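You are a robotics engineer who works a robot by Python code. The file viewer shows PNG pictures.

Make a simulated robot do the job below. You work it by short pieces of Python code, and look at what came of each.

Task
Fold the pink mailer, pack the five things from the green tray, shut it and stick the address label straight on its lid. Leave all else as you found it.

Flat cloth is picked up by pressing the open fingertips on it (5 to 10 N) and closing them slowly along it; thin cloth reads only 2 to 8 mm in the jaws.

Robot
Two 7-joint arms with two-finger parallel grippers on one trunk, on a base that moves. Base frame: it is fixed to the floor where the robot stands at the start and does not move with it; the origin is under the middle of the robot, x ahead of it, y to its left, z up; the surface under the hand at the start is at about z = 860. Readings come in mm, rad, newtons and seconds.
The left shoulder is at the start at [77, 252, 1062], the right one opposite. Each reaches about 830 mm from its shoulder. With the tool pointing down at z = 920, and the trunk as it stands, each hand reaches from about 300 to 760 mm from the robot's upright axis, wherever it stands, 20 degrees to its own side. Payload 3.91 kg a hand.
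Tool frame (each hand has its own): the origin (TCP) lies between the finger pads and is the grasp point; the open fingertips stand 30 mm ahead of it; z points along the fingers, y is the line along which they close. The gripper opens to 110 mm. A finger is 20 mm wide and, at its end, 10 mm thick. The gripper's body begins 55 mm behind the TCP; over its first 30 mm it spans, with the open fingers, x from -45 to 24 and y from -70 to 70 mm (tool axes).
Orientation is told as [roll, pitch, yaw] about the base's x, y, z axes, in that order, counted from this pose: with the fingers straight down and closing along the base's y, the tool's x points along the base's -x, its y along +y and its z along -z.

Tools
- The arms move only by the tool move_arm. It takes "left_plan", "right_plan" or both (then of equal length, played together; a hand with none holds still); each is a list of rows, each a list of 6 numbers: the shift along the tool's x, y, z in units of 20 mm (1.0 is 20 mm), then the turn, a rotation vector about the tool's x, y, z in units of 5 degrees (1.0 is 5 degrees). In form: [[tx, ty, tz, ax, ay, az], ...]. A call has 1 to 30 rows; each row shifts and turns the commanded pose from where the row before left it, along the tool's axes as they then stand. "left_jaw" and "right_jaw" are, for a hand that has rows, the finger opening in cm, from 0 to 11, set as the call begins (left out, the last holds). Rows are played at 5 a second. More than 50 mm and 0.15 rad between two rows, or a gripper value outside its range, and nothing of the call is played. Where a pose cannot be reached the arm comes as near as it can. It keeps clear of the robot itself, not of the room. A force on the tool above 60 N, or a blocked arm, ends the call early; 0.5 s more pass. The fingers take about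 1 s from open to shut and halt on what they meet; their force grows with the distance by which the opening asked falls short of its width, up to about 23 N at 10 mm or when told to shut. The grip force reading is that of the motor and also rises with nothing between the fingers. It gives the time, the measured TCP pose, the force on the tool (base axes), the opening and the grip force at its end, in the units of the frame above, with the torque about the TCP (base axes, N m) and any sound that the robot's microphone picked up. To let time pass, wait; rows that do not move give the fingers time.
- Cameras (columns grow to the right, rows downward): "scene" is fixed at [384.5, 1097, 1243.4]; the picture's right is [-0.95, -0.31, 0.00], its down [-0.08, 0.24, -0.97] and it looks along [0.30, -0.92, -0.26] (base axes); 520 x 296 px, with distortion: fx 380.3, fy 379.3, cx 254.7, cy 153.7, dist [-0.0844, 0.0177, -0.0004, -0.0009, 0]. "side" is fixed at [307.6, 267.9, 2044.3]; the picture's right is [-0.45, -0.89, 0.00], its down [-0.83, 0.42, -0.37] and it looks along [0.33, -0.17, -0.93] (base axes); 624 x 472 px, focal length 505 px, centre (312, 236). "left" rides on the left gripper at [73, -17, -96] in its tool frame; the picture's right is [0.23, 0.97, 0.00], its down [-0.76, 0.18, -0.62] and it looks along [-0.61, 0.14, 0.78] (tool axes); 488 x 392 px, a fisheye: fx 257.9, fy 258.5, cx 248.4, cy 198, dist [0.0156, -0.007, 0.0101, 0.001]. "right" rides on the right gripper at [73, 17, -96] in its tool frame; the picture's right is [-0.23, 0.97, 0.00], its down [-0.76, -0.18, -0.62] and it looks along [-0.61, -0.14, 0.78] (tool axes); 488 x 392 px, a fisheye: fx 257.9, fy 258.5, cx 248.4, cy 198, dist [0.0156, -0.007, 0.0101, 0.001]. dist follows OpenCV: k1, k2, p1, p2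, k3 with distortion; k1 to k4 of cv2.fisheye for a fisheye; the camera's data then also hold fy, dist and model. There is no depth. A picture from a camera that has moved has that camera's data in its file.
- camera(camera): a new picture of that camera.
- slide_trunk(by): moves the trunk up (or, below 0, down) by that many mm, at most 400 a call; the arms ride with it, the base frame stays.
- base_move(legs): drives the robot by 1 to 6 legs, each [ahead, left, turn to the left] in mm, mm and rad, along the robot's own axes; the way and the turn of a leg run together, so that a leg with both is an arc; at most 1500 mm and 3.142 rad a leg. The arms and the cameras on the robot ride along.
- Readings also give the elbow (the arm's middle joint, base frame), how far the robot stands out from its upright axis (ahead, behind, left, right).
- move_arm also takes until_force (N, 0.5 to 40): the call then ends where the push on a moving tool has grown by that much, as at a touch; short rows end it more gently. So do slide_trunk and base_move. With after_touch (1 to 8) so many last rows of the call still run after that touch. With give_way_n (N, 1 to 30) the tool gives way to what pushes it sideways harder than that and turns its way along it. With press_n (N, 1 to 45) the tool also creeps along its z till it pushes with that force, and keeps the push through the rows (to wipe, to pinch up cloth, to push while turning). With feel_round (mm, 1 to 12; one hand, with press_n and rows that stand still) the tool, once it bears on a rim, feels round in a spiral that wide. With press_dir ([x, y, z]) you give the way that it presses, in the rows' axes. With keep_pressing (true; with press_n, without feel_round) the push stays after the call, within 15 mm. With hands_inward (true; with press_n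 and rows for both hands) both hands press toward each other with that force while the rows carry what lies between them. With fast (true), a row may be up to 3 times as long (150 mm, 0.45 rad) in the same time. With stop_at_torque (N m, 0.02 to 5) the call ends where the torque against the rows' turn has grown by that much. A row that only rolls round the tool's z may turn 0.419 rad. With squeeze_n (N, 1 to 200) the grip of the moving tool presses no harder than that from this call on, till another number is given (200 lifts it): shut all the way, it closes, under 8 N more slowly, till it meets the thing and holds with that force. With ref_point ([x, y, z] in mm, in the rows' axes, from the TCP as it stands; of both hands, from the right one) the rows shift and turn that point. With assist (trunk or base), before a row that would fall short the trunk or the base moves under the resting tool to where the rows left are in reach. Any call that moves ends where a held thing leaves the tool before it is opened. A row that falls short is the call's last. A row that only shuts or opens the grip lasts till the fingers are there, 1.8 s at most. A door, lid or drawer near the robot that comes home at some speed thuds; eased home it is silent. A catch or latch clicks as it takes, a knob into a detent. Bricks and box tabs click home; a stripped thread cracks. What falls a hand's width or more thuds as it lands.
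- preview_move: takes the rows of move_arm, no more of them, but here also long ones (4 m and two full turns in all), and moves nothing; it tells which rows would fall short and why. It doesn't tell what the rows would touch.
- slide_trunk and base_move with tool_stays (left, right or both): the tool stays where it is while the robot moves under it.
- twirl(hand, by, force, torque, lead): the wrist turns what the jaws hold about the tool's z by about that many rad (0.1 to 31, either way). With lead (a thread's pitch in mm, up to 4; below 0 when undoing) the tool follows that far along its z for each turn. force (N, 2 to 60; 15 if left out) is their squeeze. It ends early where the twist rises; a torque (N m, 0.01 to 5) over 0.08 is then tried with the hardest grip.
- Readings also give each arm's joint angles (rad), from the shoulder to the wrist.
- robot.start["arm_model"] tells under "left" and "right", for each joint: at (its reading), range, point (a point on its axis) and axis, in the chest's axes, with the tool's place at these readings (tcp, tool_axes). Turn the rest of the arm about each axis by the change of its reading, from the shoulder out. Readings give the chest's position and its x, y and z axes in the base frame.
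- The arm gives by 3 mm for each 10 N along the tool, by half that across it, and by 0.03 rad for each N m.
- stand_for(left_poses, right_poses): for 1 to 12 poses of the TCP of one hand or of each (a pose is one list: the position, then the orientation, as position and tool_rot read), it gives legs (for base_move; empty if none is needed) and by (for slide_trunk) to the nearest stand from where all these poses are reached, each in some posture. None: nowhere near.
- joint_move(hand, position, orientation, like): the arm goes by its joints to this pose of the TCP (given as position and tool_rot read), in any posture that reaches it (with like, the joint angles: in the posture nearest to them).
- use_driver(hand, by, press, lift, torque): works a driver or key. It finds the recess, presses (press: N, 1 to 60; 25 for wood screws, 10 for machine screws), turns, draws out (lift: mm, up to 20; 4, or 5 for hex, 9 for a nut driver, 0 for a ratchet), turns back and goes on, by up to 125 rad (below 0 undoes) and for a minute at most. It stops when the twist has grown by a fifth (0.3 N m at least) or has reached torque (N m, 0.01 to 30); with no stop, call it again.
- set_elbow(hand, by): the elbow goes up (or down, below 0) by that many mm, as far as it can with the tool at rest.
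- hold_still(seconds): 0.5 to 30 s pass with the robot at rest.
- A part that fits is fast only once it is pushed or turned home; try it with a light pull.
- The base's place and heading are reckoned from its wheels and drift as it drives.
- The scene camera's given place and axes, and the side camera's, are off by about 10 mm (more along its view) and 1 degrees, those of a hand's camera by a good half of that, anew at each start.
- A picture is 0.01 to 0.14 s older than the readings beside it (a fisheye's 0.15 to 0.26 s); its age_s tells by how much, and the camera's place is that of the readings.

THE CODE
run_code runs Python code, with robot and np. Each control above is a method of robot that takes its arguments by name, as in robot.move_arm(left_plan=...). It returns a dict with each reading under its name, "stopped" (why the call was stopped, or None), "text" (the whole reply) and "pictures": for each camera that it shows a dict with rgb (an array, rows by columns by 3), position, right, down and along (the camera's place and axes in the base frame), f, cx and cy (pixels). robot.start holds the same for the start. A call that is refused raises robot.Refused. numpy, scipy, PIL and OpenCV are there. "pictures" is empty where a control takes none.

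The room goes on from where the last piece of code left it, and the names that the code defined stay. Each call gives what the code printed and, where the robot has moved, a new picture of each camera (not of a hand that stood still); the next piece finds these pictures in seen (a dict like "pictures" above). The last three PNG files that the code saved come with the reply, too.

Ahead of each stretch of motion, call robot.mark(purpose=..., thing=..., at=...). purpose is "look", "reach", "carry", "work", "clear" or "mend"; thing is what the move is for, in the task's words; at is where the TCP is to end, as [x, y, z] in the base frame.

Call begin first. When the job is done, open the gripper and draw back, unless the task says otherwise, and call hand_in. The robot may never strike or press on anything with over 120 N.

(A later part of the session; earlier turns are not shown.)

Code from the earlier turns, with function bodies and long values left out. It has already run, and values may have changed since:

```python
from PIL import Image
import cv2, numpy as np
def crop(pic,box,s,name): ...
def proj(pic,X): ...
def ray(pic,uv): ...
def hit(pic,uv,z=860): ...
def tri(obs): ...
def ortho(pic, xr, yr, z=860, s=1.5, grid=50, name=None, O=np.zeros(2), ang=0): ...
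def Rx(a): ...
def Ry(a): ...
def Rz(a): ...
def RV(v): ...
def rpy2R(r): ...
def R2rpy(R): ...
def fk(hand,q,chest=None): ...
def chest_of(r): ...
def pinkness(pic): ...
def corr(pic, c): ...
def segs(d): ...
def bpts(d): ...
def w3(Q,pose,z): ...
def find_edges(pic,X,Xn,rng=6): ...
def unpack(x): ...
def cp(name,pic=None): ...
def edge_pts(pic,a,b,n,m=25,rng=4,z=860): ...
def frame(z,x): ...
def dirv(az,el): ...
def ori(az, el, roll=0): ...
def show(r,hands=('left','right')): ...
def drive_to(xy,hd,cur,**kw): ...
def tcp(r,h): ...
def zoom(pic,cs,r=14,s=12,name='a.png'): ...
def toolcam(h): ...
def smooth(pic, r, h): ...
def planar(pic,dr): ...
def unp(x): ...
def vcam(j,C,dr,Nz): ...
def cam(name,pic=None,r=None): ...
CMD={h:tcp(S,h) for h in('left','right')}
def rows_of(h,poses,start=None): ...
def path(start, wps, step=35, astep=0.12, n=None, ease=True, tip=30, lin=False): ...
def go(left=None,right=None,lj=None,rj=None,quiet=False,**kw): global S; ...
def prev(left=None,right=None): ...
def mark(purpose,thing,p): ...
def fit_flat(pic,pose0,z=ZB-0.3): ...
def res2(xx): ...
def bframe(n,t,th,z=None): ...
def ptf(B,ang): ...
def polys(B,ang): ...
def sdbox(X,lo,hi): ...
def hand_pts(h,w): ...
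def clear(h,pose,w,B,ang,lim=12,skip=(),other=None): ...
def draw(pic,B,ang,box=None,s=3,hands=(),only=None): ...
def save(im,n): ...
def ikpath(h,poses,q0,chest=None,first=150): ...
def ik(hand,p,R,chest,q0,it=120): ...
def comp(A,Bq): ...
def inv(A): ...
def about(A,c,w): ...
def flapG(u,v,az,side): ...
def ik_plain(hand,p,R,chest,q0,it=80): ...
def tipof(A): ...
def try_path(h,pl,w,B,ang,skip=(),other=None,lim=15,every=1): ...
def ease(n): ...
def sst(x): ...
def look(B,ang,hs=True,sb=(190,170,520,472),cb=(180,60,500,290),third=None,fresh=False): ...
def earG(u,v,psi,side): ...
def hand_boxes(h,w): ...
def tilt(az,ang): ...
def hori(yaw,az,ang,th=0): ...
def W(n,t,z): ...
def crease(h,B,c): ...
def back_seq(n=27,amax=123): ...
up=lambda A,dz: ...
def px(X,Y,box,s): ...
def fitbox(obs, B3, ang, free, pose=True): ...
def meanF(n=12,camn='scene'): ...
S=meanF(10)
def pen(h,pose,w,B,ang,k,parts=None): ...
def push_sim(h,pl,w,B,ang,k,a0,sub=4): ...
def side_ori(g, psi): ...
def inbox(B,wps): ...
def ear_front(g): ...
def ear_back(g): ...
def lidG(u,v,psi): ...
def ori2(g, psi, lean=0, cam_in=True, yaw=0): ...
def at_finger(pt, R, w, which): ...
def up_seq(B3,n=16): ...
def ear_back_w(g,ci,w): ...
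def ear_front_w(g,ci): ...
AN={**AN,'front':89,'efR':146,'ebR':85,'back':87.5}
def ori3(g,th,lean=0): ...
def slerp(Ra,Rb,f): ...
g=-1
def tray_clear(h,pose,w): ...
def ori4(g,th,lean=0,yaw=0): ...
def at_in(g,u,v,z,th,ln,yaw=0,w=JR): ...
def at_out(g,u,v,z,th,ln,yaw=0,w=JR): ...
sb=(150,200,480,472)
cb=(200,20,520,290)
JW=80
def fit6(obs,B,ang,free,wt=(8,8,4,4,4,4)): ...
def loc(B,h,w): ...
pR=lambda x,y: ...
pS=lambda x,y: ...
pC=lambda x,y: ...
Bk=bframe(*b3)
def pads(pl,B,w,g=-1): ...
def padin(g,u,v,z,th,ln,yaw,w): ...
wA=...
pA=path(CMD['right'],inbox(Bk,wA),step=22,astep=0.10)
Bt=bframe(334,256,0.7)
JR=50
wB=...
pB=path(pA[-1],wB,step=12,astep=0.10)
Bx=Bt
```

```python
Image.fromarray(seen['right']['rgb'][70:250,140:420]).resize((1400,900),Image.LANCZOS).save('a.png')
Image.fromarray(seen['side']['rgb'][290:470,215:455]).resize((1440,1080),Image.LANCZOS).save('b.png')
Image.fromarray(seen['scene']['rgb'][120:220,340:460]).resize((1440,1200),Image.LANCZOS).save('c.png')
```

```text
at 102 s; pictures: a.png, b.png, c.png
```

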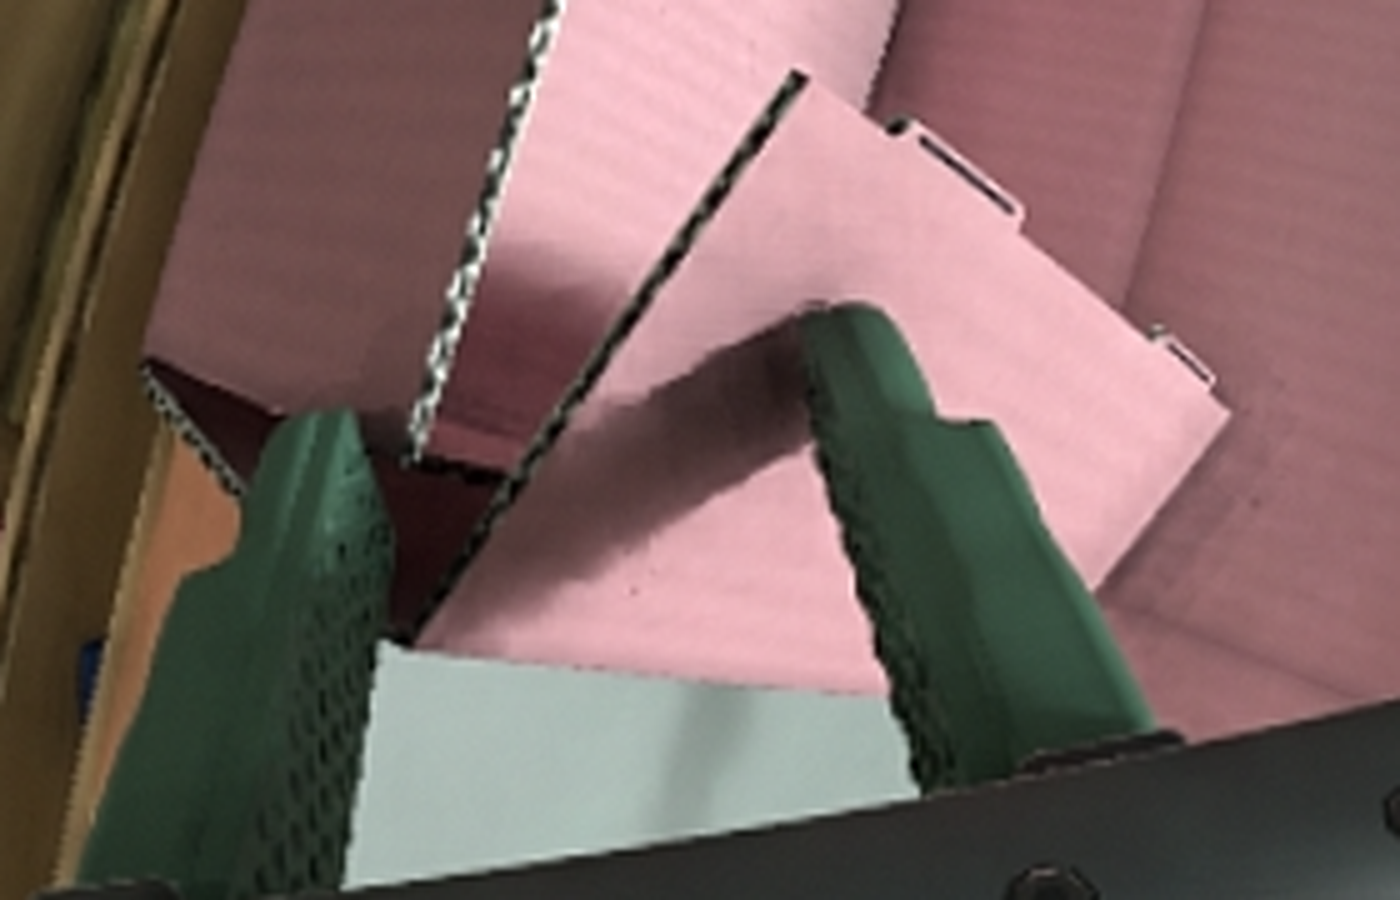

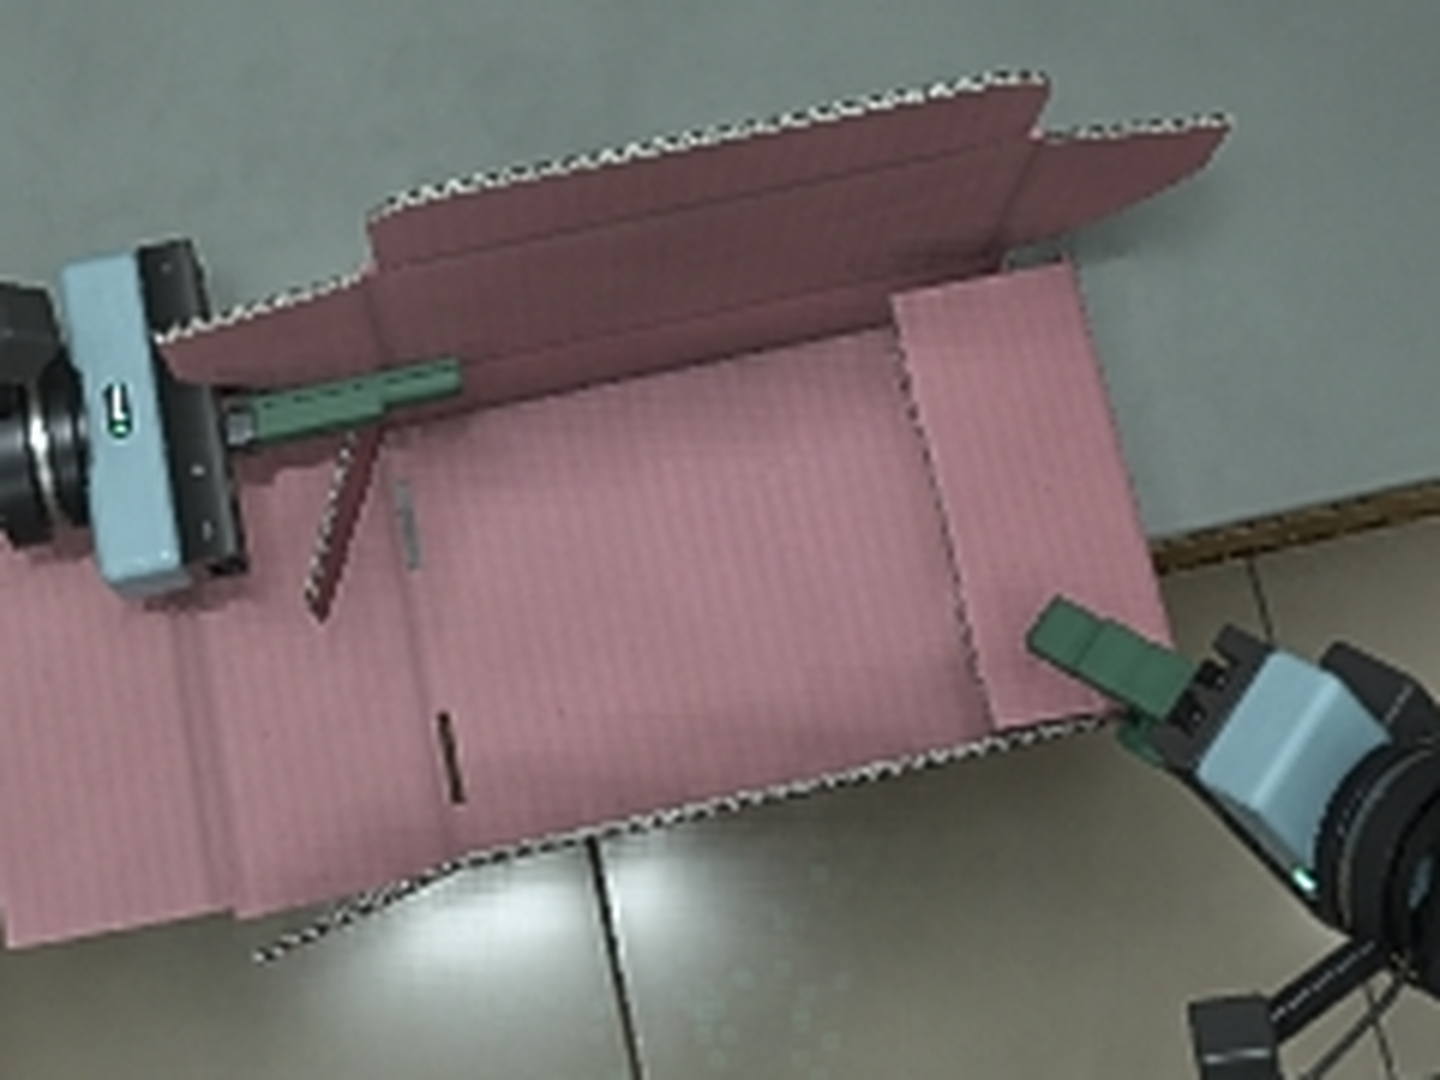

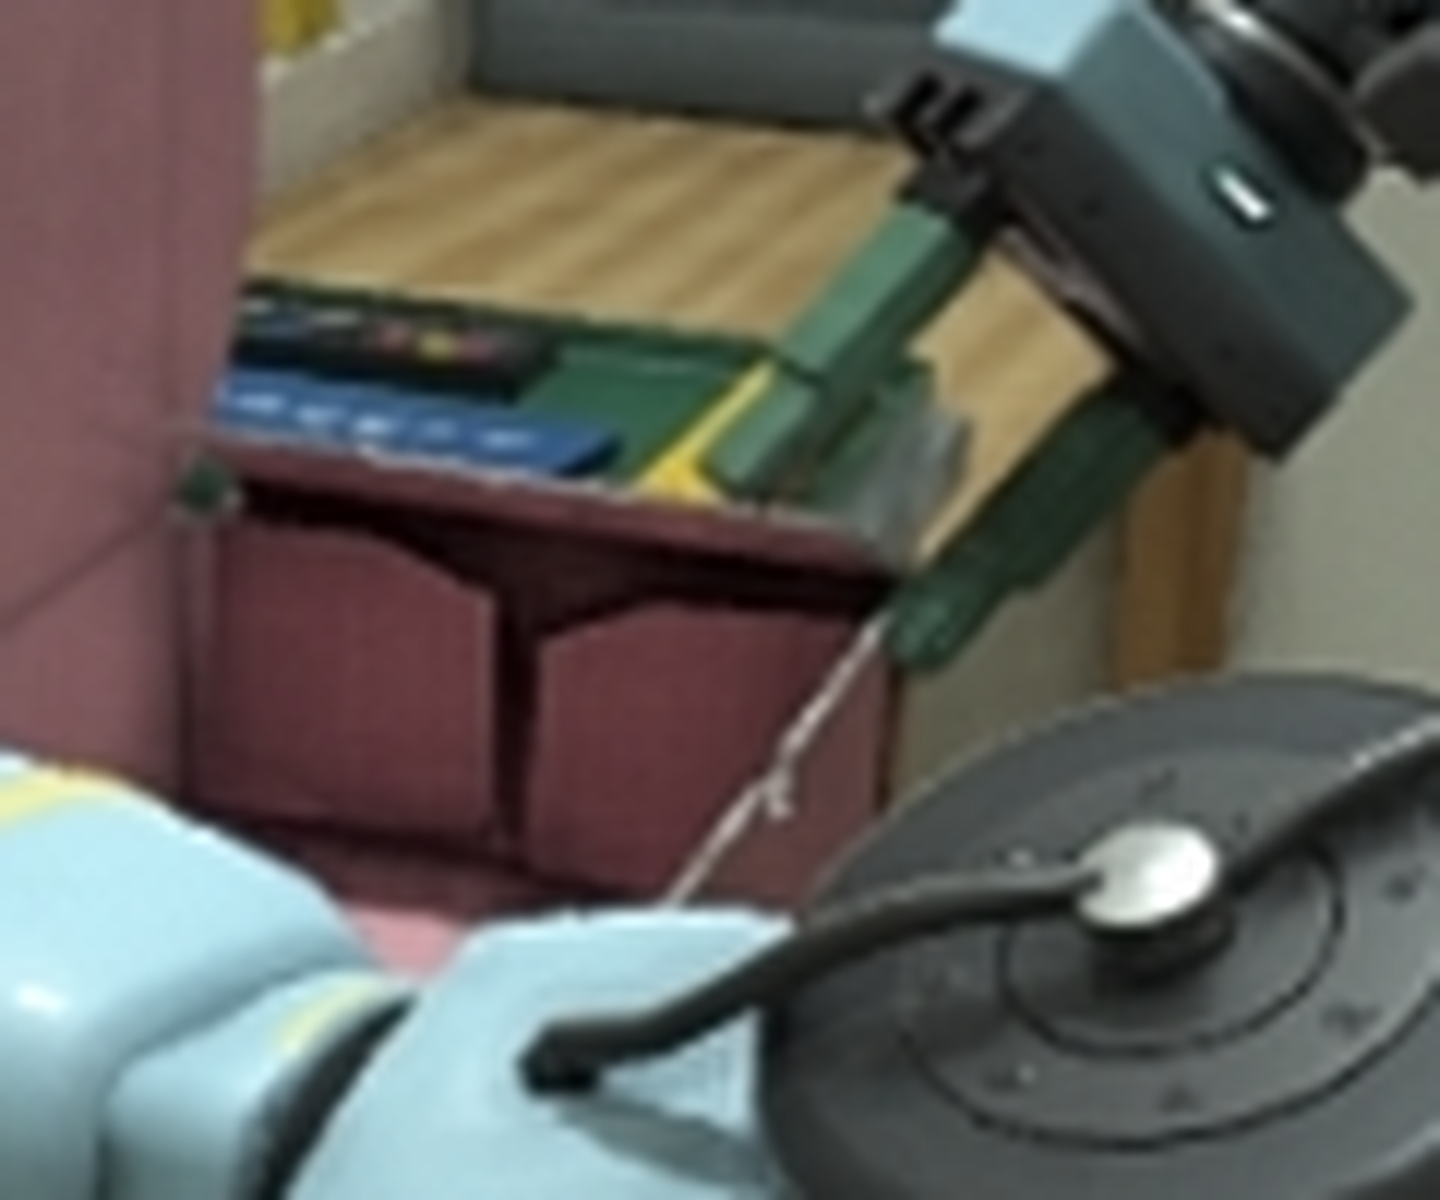

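```python
cr=cam('right',seen['right'],S); cs=cam('side',seen['side']); cc=cam('scene',seen['scene'])
pR=lambda x,y:np.array([140+x/5-0.5,70+y/5-0.5]); pS=lambda x,y:np.array([215+x/6-0.5,290+y/6-0.5]); pC=lambda x,y:np.array([340+x/12-0.5,120+y/12-0.5])
obs=[(cr,'front',(-157.5,-117.5),pR(412,462)),(cr,'outR',(-80,-120.5),pR(146,368)),(cr,'inR',(-73.5,-281.5),pR(797,74)),(cr,'inR',(73.5,-281.5),pR(1228,410)),(cr,'inR',(-76.5,-206.5),pR(410,642)),
 (cs,'inR',(73.5,-281.5),pS(890,298)),(cs,'inR',(-73.5,-281.5),pS(997,728)),(cs,'inR',(76.5,-206.5),pS(1066,266)),(cs,'front',(-157.5,117.5),pS(462,866)),(cs,'outL',(-80,199.5),pS(240,918)),(cs,'inL',(-73.5,281.5),pS(10,947)),(cs,'bot',(-41,114.3),pS(452,757)),(cs,'bot',(41,114.3),pS(408,525)),(cs,'back',(157,-117.5),pS(1005,258)),
 (cc,'front',(-157.5,-117.5),pC(880,620)),(cc,'back',(157,-117.5),pC(178,515)),(cc,'inR',(-73.5,-281.5),pC(835,530))]
b3,a3=fitbox(obs,np.array([333,254,0.5]),{**AN,'outR':72,'spR':35,'inR':50,'front':87,'back':87},['outR','spR','inR','front','back'])
Bk=bframe(*b3); loc(Bk,'right',JR)
T=ptf(Bk,a3)
for k,uv in(('outR',(0,-199.5)),('inR',(0,-206.5)),('inR',(0,-281.5))): print(k,((T[k][0]+T[k][1]@np.r_[uv,0.]-Bk[0])@Bk[1]).round(1))
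print(clear('right',tcp(S,'right'),JR,Bk,a3,lim=30))
save(draw(cr,Bk,a3,(140,70,420,250),5),'a.png')
```

```text
box [3.303e+02 2.547e+02 1.000e-01] {'outR': 78.0, 'spR': 15.7, 'inR': 65.0, 'front': 90.1, 'back': 87.5} res [-0.2, 1.0, -3.6, -0.0, 0.3, 0.4, -2.2, 0.0, -0.1, -0.1, -1.2, -1.0, -1.5, -0.4, -0.8, -1.3, -1.9, -0.4, -1.0, 0.0, -1.0, 0.4, -0.9, -0.4, -0.3, 0.5, -0.2, -0.2, 1.1, -0.7, 0.5, -0.4, 0.2, -0.9]
right tip [ -63.3 -107.1   87.7] pads [ -77.4 -119.2   71. ] [-49.2 -95.  104.4] z [ 0.51  0.44 -0.74]
outR [   0.  -136.9   77.3]
inR [  -0.  -136.5   84.3]
inR [ -0.  -66.6 111.6]
[(-1, 'front', 'f-'), (0, 'efR', 'f-'), (0, 'inR', 'f+'), (0, 'outR', 'f-'), (3, 'inR', 'f-'), (3, 'spR', 'f-')]
at 102 s; pictures: a.png
```

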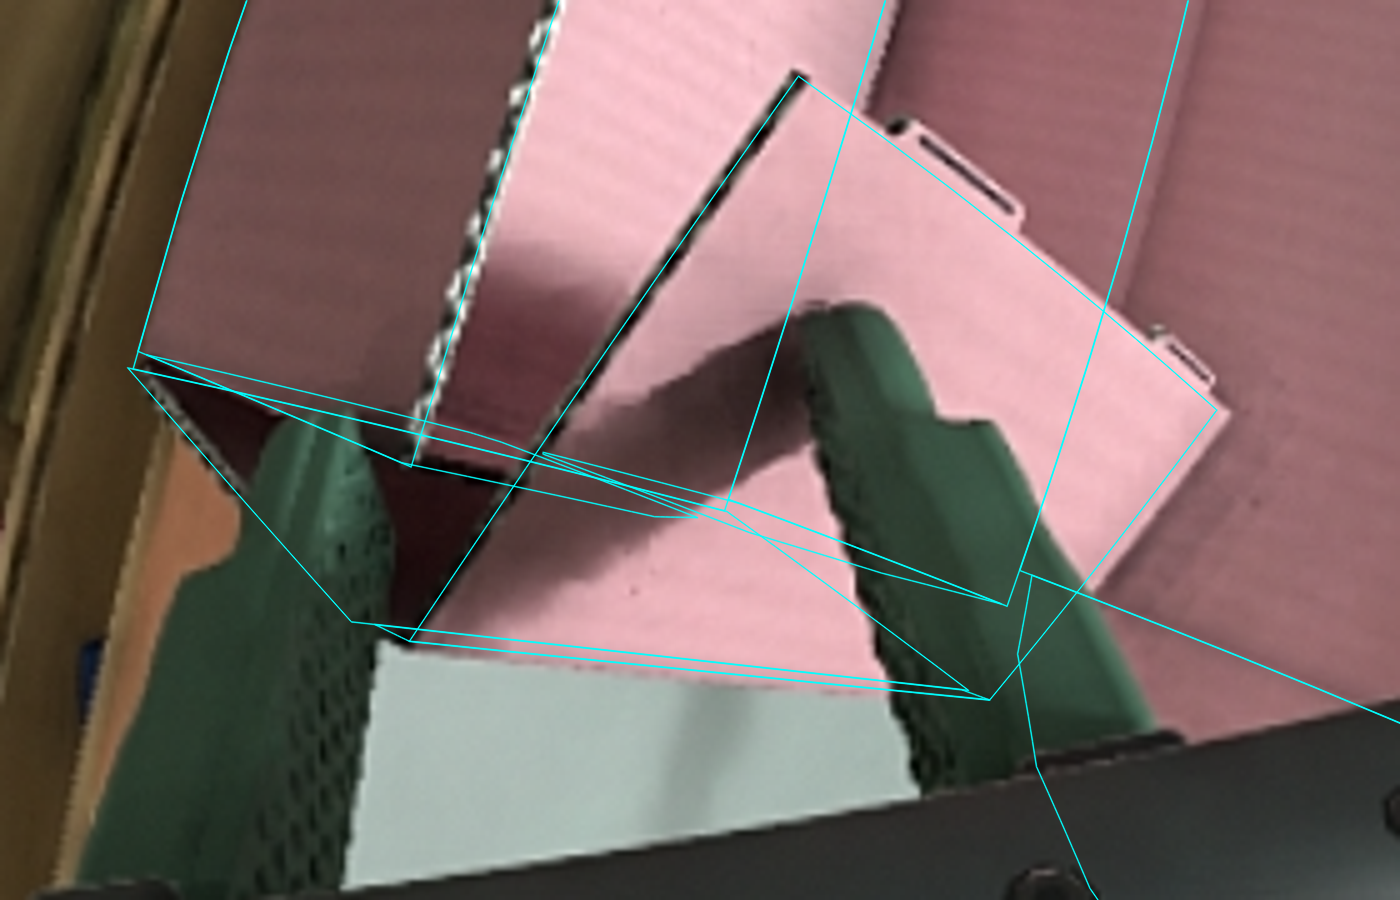

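```python
JW=78
wC=[at_out(g,-88,124,66,36,0,47,JW),at_out(g,-91,124,69,28,0,44,JW),at_out(g,-91,123,71,22,0,42,JW)]
pC1=path(CMD['right'],inbox(Bk,wC),step=8,astep=0.08); pads(pC1,Bk,JW)
mark('mend','right side wall of the pink mailer',pC1[-1][0])
go(right=pC1,rj=JW); show(S,('left',))
AN.update(front=82,back=87,outR=89,spR=16,inR=60)
Bx=Bk
look(Bx,AN,third='right',fresh=True,sb=sb,cb=cb)
```

```text
out [ -85. -126.   62.] in [-41. -87. 113.]
   out [ -87. -124.   65.] in [-41. -83. 113.]
   out [ -89. -124.   67.] in [-42. -79. 111.]
   out [ -90. -124.   68.] in [-43. -76. 107.]
   out [ -91. -124.   70.] in [-43. -73. 104.]
   out [ -91. -123.   71.] in [-43. -70. 102.]
   out [ -91. -123.   71.] in [-43. -69. 100.]
right off plan [-0.1  0.4  0.3] 0.29
t 104.3 stopped None
  right [285.2  83.  975. ] [ 22.1   0.2 -55.9] F [0.7, -0.3, -0.1] T [0.0, -0.02, 0.0] w 77.6 g 0.1 q [ 1.46  0.68 -1.14  2.16  1.13 -1.53  2.07]
  > right joints allow a turn about the tool's z of: [1.222, -5.236]
t 104.3 stopped None
  left [493.4 256.4 951.6] [ 72.4  86.7 148.1] F [0.0, -0.7, 0.8] T [-0.05, 0.06, -0.01] w 2.6 g 22.6 q [ 1.32  0.48 -1.04  0.93 -0.51  1.23 -1.69]
  > right joints allow a turn about the tool's z of: [1.222, -5.236]
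at 104 s; pictures: scene, right, side, a.png, b.png, c.png
```

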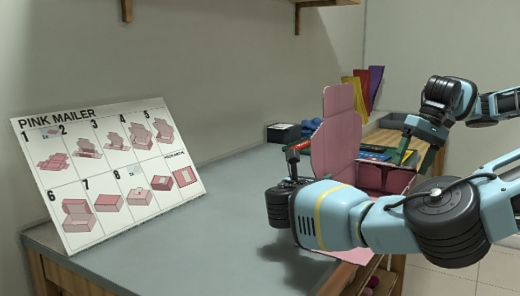

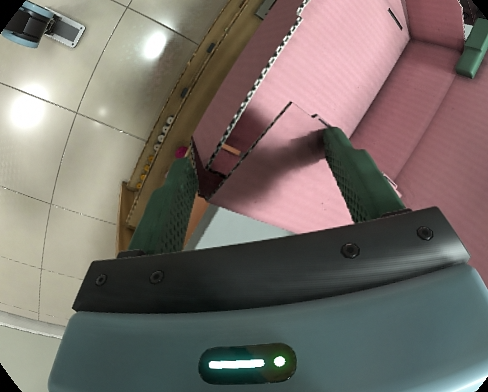

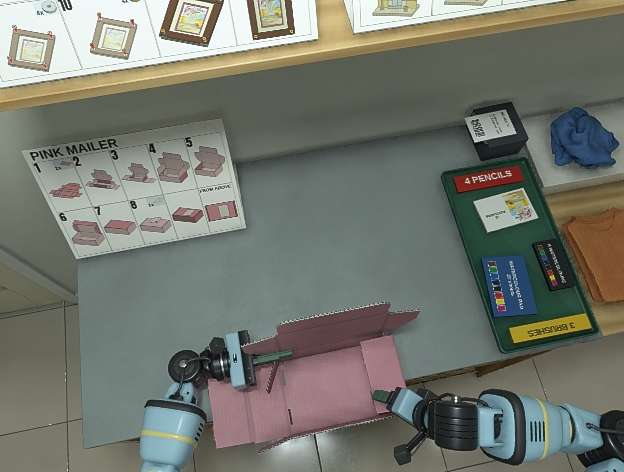

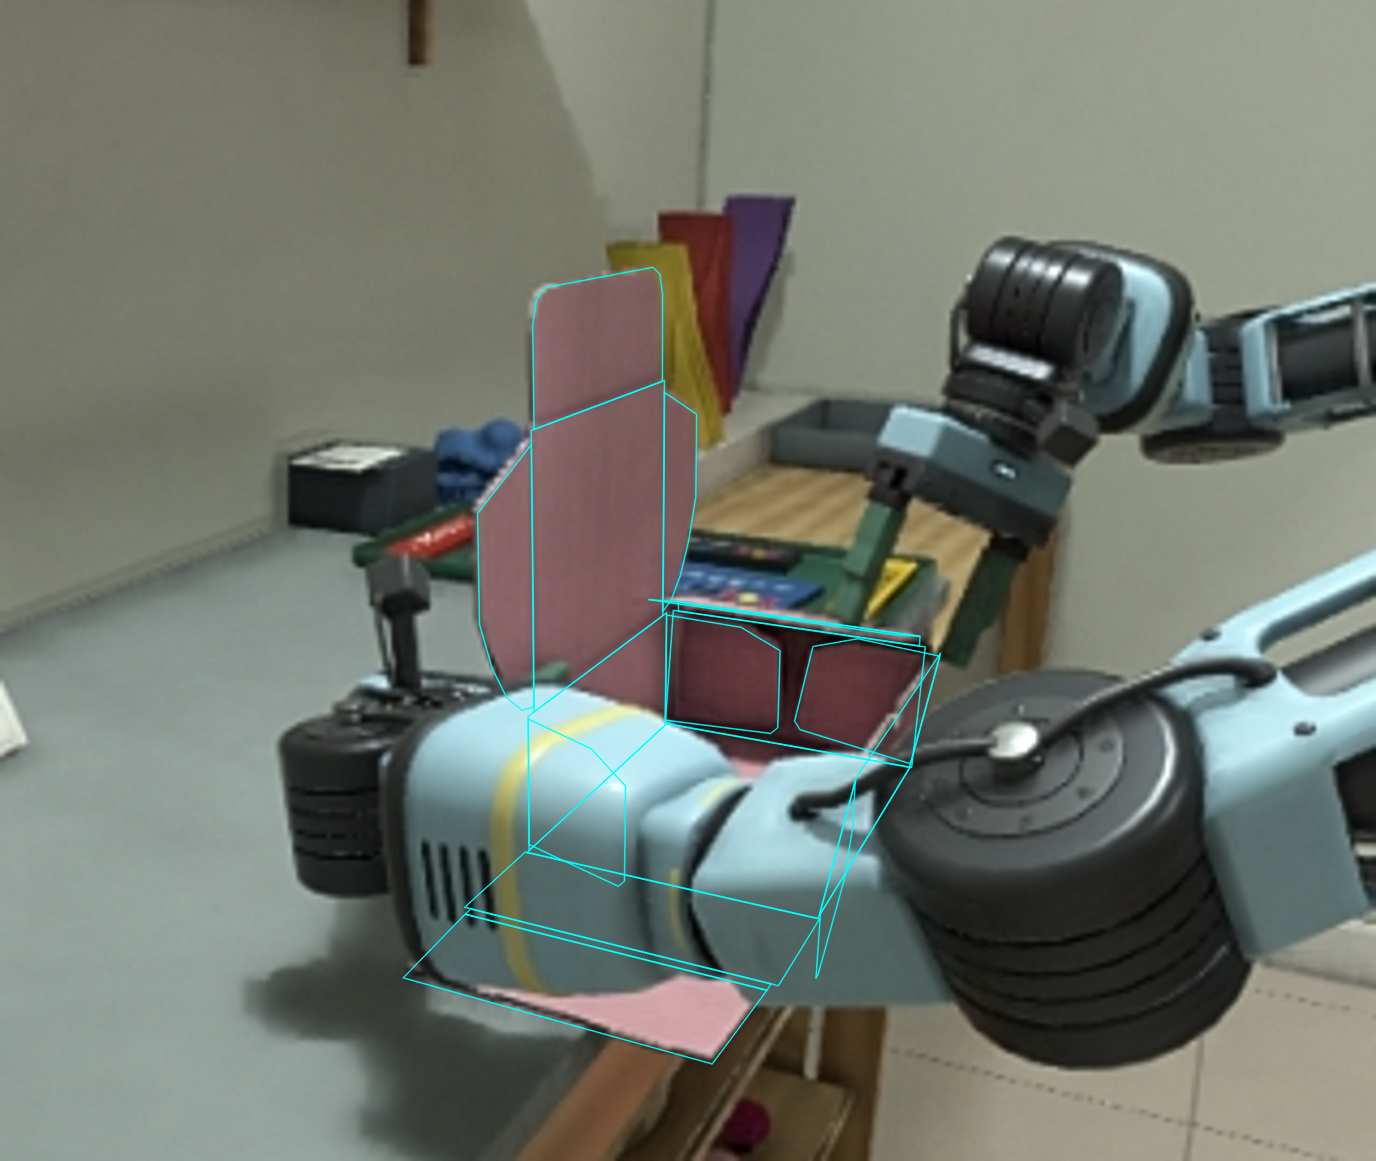

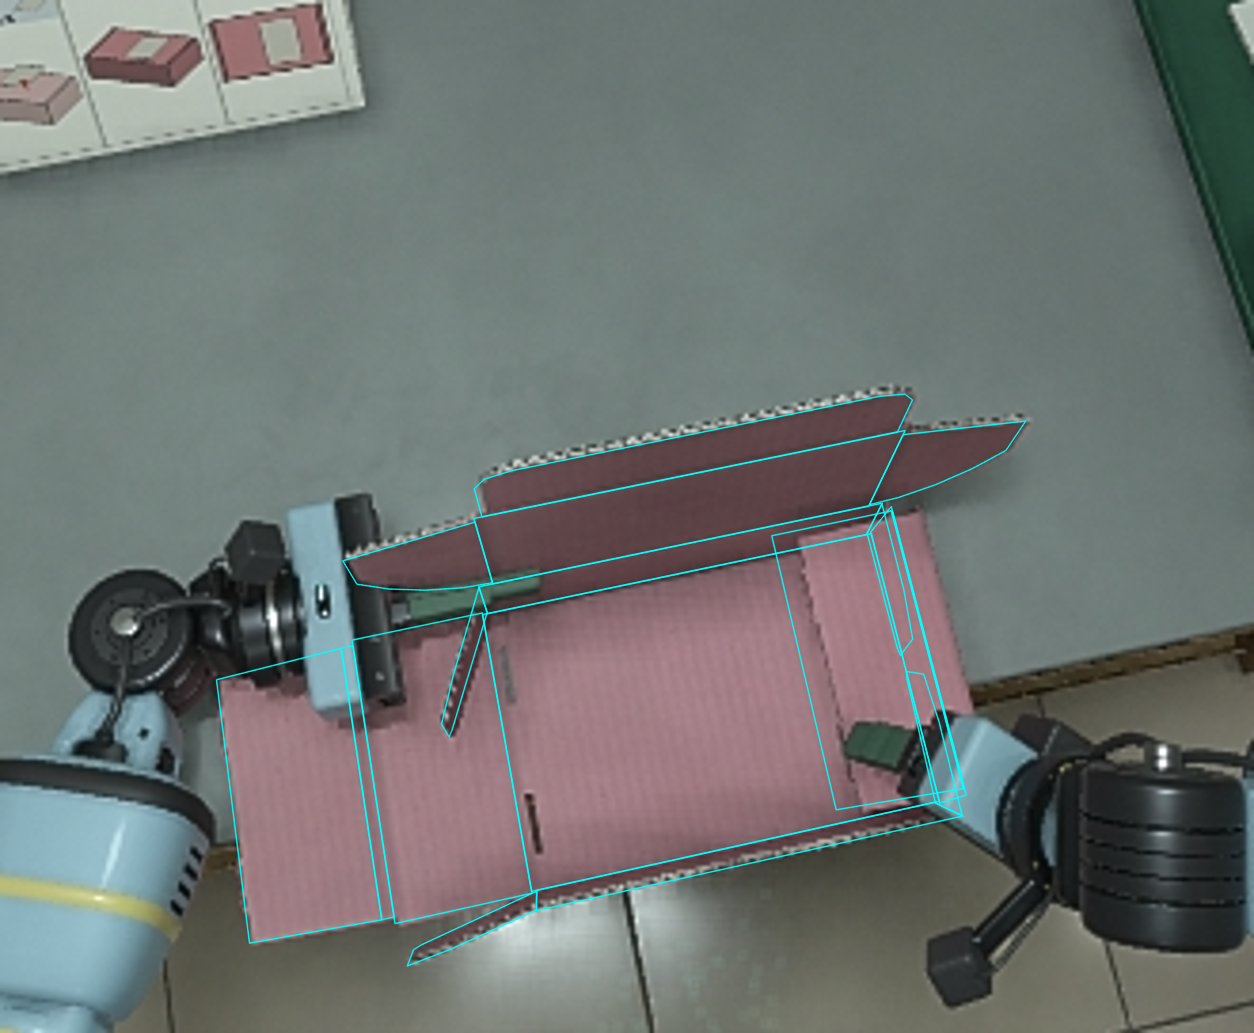

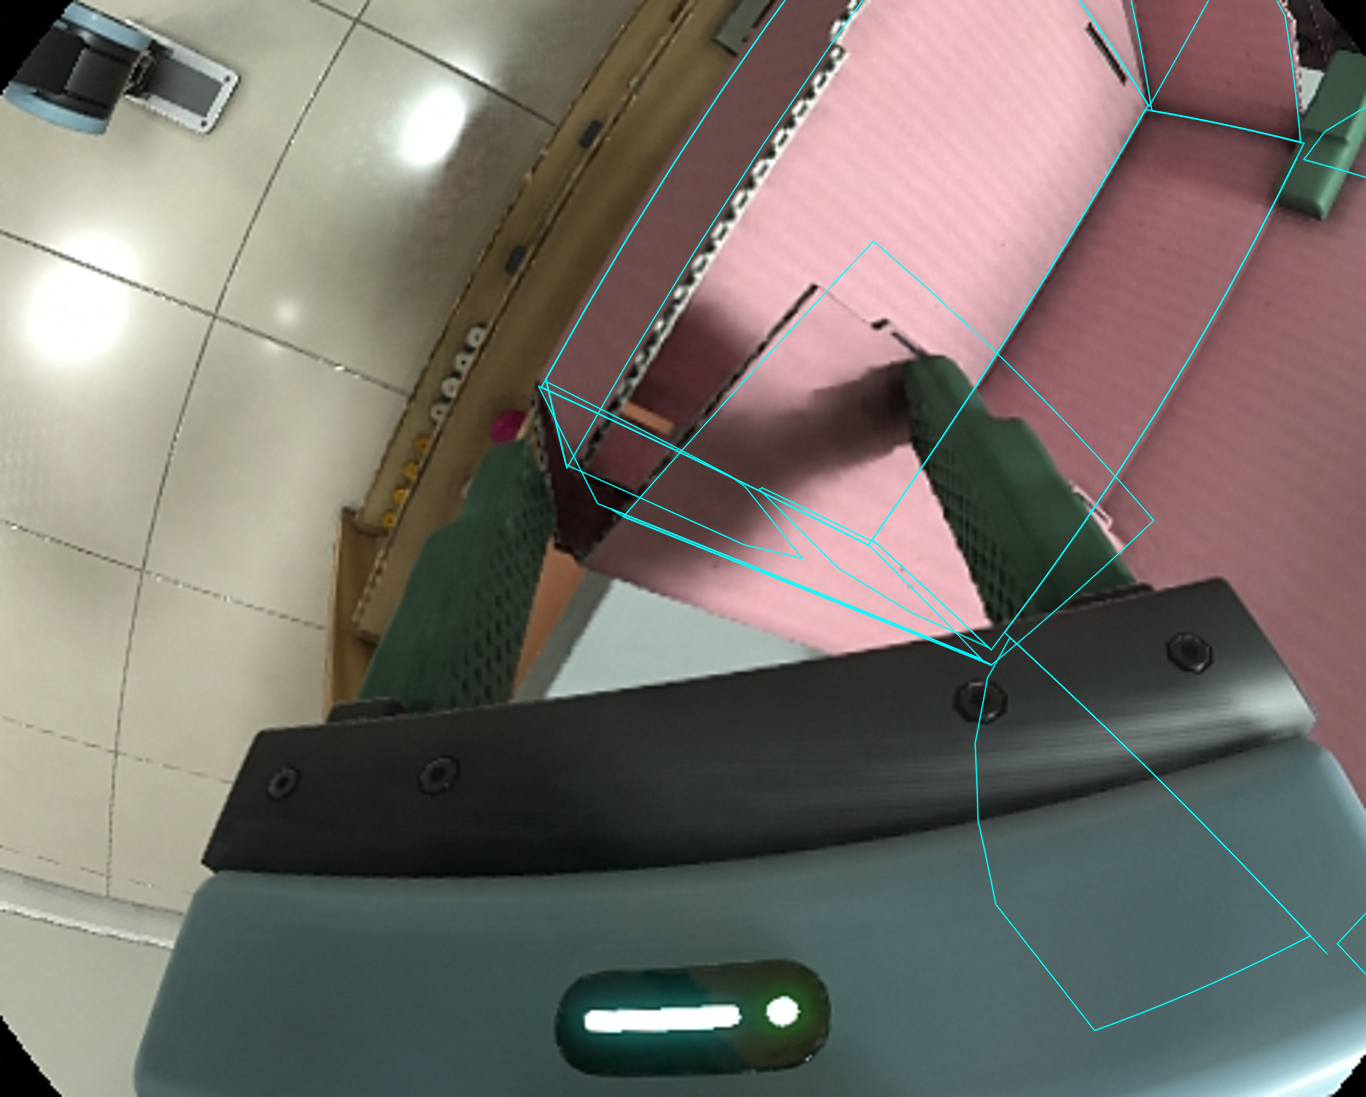

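```python
Image.fromarray(seen['right']['rgb'][0:240,160:460]).resize((1500,1200),Image.LANCZOS).save('a.png')
Image.fromarray(seen['side']['rgb'][290:470,215:455]).resize((1440,1080),Image.LANCZOS).save('b.png')
Image.fromarray(seen['scene']['rgb'][120:220,340:460]).resize((1440,1200),Image.LANCZOS).save('c.png')
```

```text
at 104 s; pictures: a.png, b.png, c.png
```

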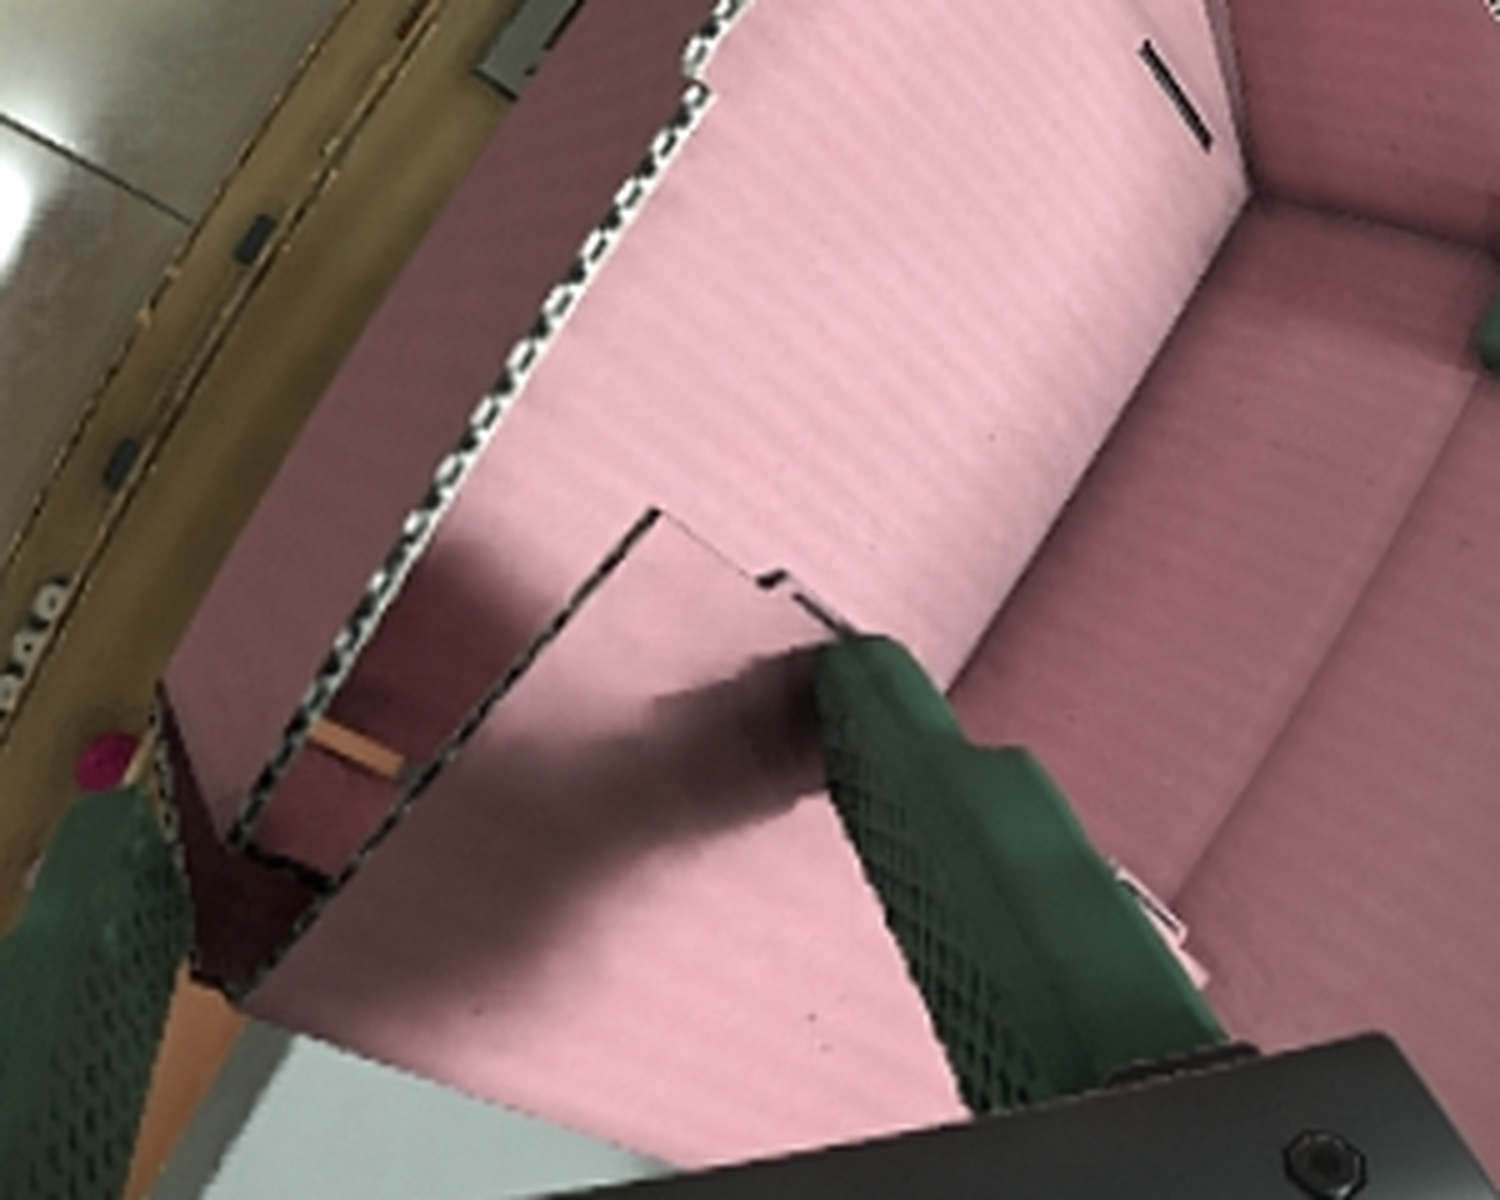

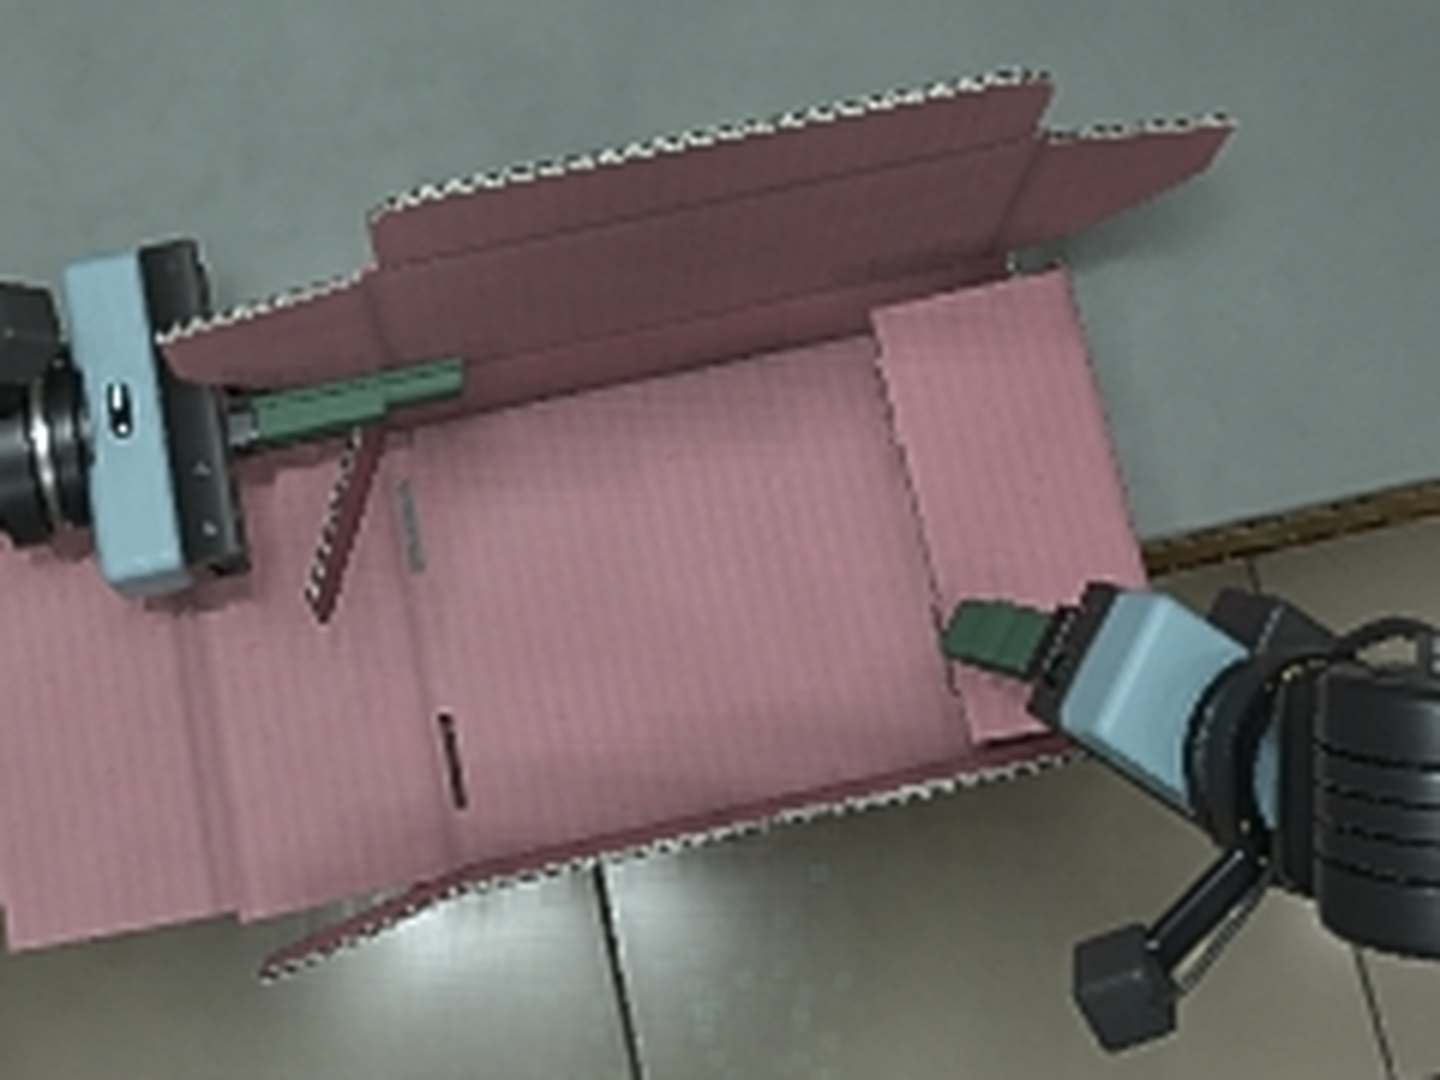

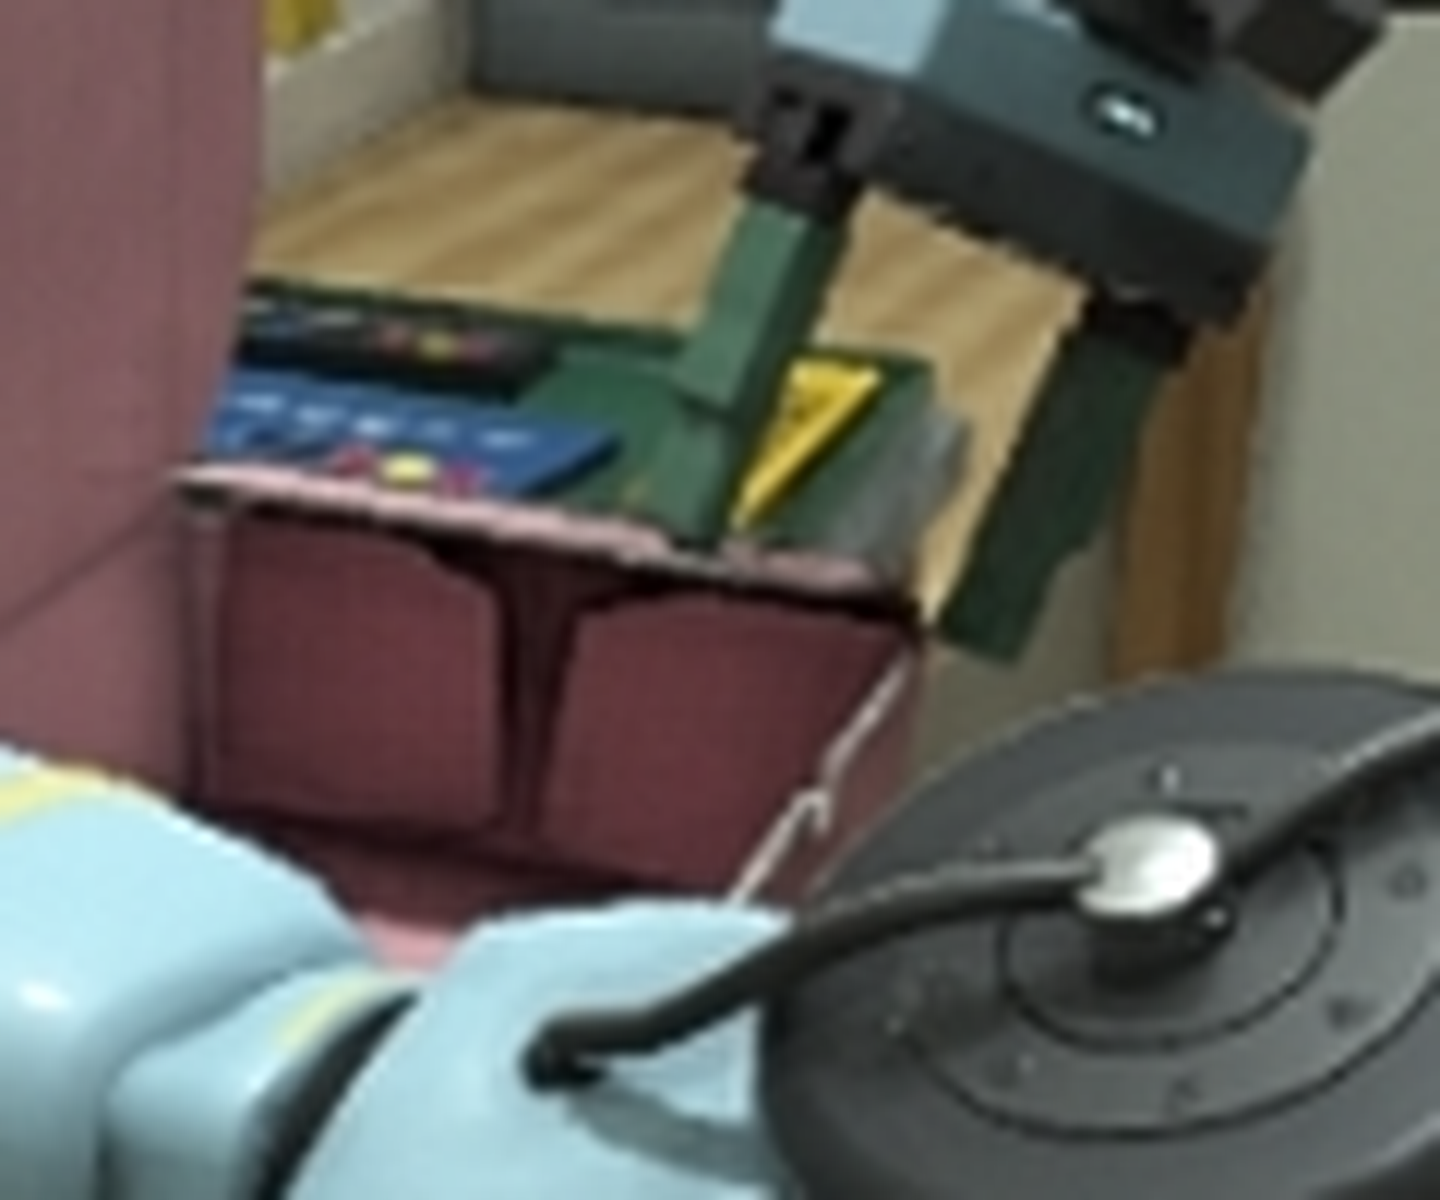

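```python
cr=cam('right',seen['right'],S); cs=cam('side',seen['side']); cc=cam('scene',seen['scene'])
pR=lambda x,y:np.array([160+x/5-0.5,y/5-0.5])
obs=[(cr,'front',(-157.5,-117.5),pR(236,843)),(cr,'front',(-79,-117.5),pR(166,682)),(cr,'outR',(-80,-199.5),pR(193,972)),(cr,'inR',(-73.5,-281.5),pR(656,511)),(cr,'inR',(73.5,-281.5),pR(1208,975)),(cr,'inR',(-76.5,-206.5),pR(238,1000)),(cr,'bot',(41,114.3),pR(1178,96)),(cr,'bot',(78,116),pR(1250,195)),(cr,'bot',(-26,-114.3),pR(402,768)),
 (cs,'inR',(73.5,-281.5),pS(872,315)),(cs,'inR',(-73.5,-281.5),pS(977,744)),(cs,'inR',(76.5,-206.5),pS(1058,272)),(cs,'front',(-157.5,117.5),pS(460,890)),(cs,'outL',(-80,199.5),pS(243,922)),(cs,'inL',(-73.5,281.5),pS(12,949)),(cs,'bot',(-41,114.3),pS(454,761)),(cs,'bot',(41,114.3),pS(411,527)),(cs,'back',(157,-117.5),pS(1010,260)),
 (cc,'front',(-157.5,-117.5),pC(918,632)),(cc,'back',(157,-117.5),pC(178,512))]
b3,a3=fitbox(obs,np.array([330,254,0]),{**AN,'outR':80,'spR':20,'inR':65,'front':84,'back':87},['outR','spR','inR','front','back'])
Bk=bframe(*b3); loc(Bk,'right',JW)
T=ptf(Bk,a3)
for k,uv in(('outR',(0,-199.5)),('inR',(0,-206.5)),('inR',(0,-281.5))): print(k,((T[k][0]+T[k][1]@np.r_[uv,0.]-Bk[0])@Bk[1]).round(1))
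print(clear('right',tcp(S,'right'),JW,Bk,a3,lim=30))
save(draw(cr,Bk,a3,(160,0,460,240),5),'a.png')
save(draw(cc,Bk,a3,(340,120,460,220),12),'b.png')
```

```text
box [ 3.279e+02  2.540e+02 -2.000e-01] {'outR': 79.7, 'spR': 23.4, 'inR': 63.6, 'front': 86.4, 'back': 85.8} res [-0.5, 0.9, -1.3, -2.2, 0.3, 0.0, 0.4, 0.3, -1.6, 0.2, -0.3, -0.3, -2.4, -0.6, -2.6, 0.1, 1.3, 1.0, -0.9, -1.2, -1.6, -0.8, -0.1, -0.6, -0.9, -0.9, -1.4, -0.1, -1.2, 0.4, -0.9, -0.3, -0.3, 0.9, -0.5, -0.4, 1.1, -1.2, 0.8, -0.1]
right tip [-64.  -95.3  85.9] pads [ -88.  -122.4   71.2] [-40.  -68.3 100.5] z [ 0.25  0.28 -0.93]
outR [  -0.  -134.6   77.7]
inR [  -0.  -133.    84.5]
inR [ -0.  -60.  101.7]
[(-1, 'inR', 'f+'), (2, 'outR', 'f-'), (6, 'efR', 'f-'), (6, 'front', 'f-'), (6, 'inR', 'f-'), (6, 'spR', 'f-')]
at 104 s; pictures: a.png, b.png
```

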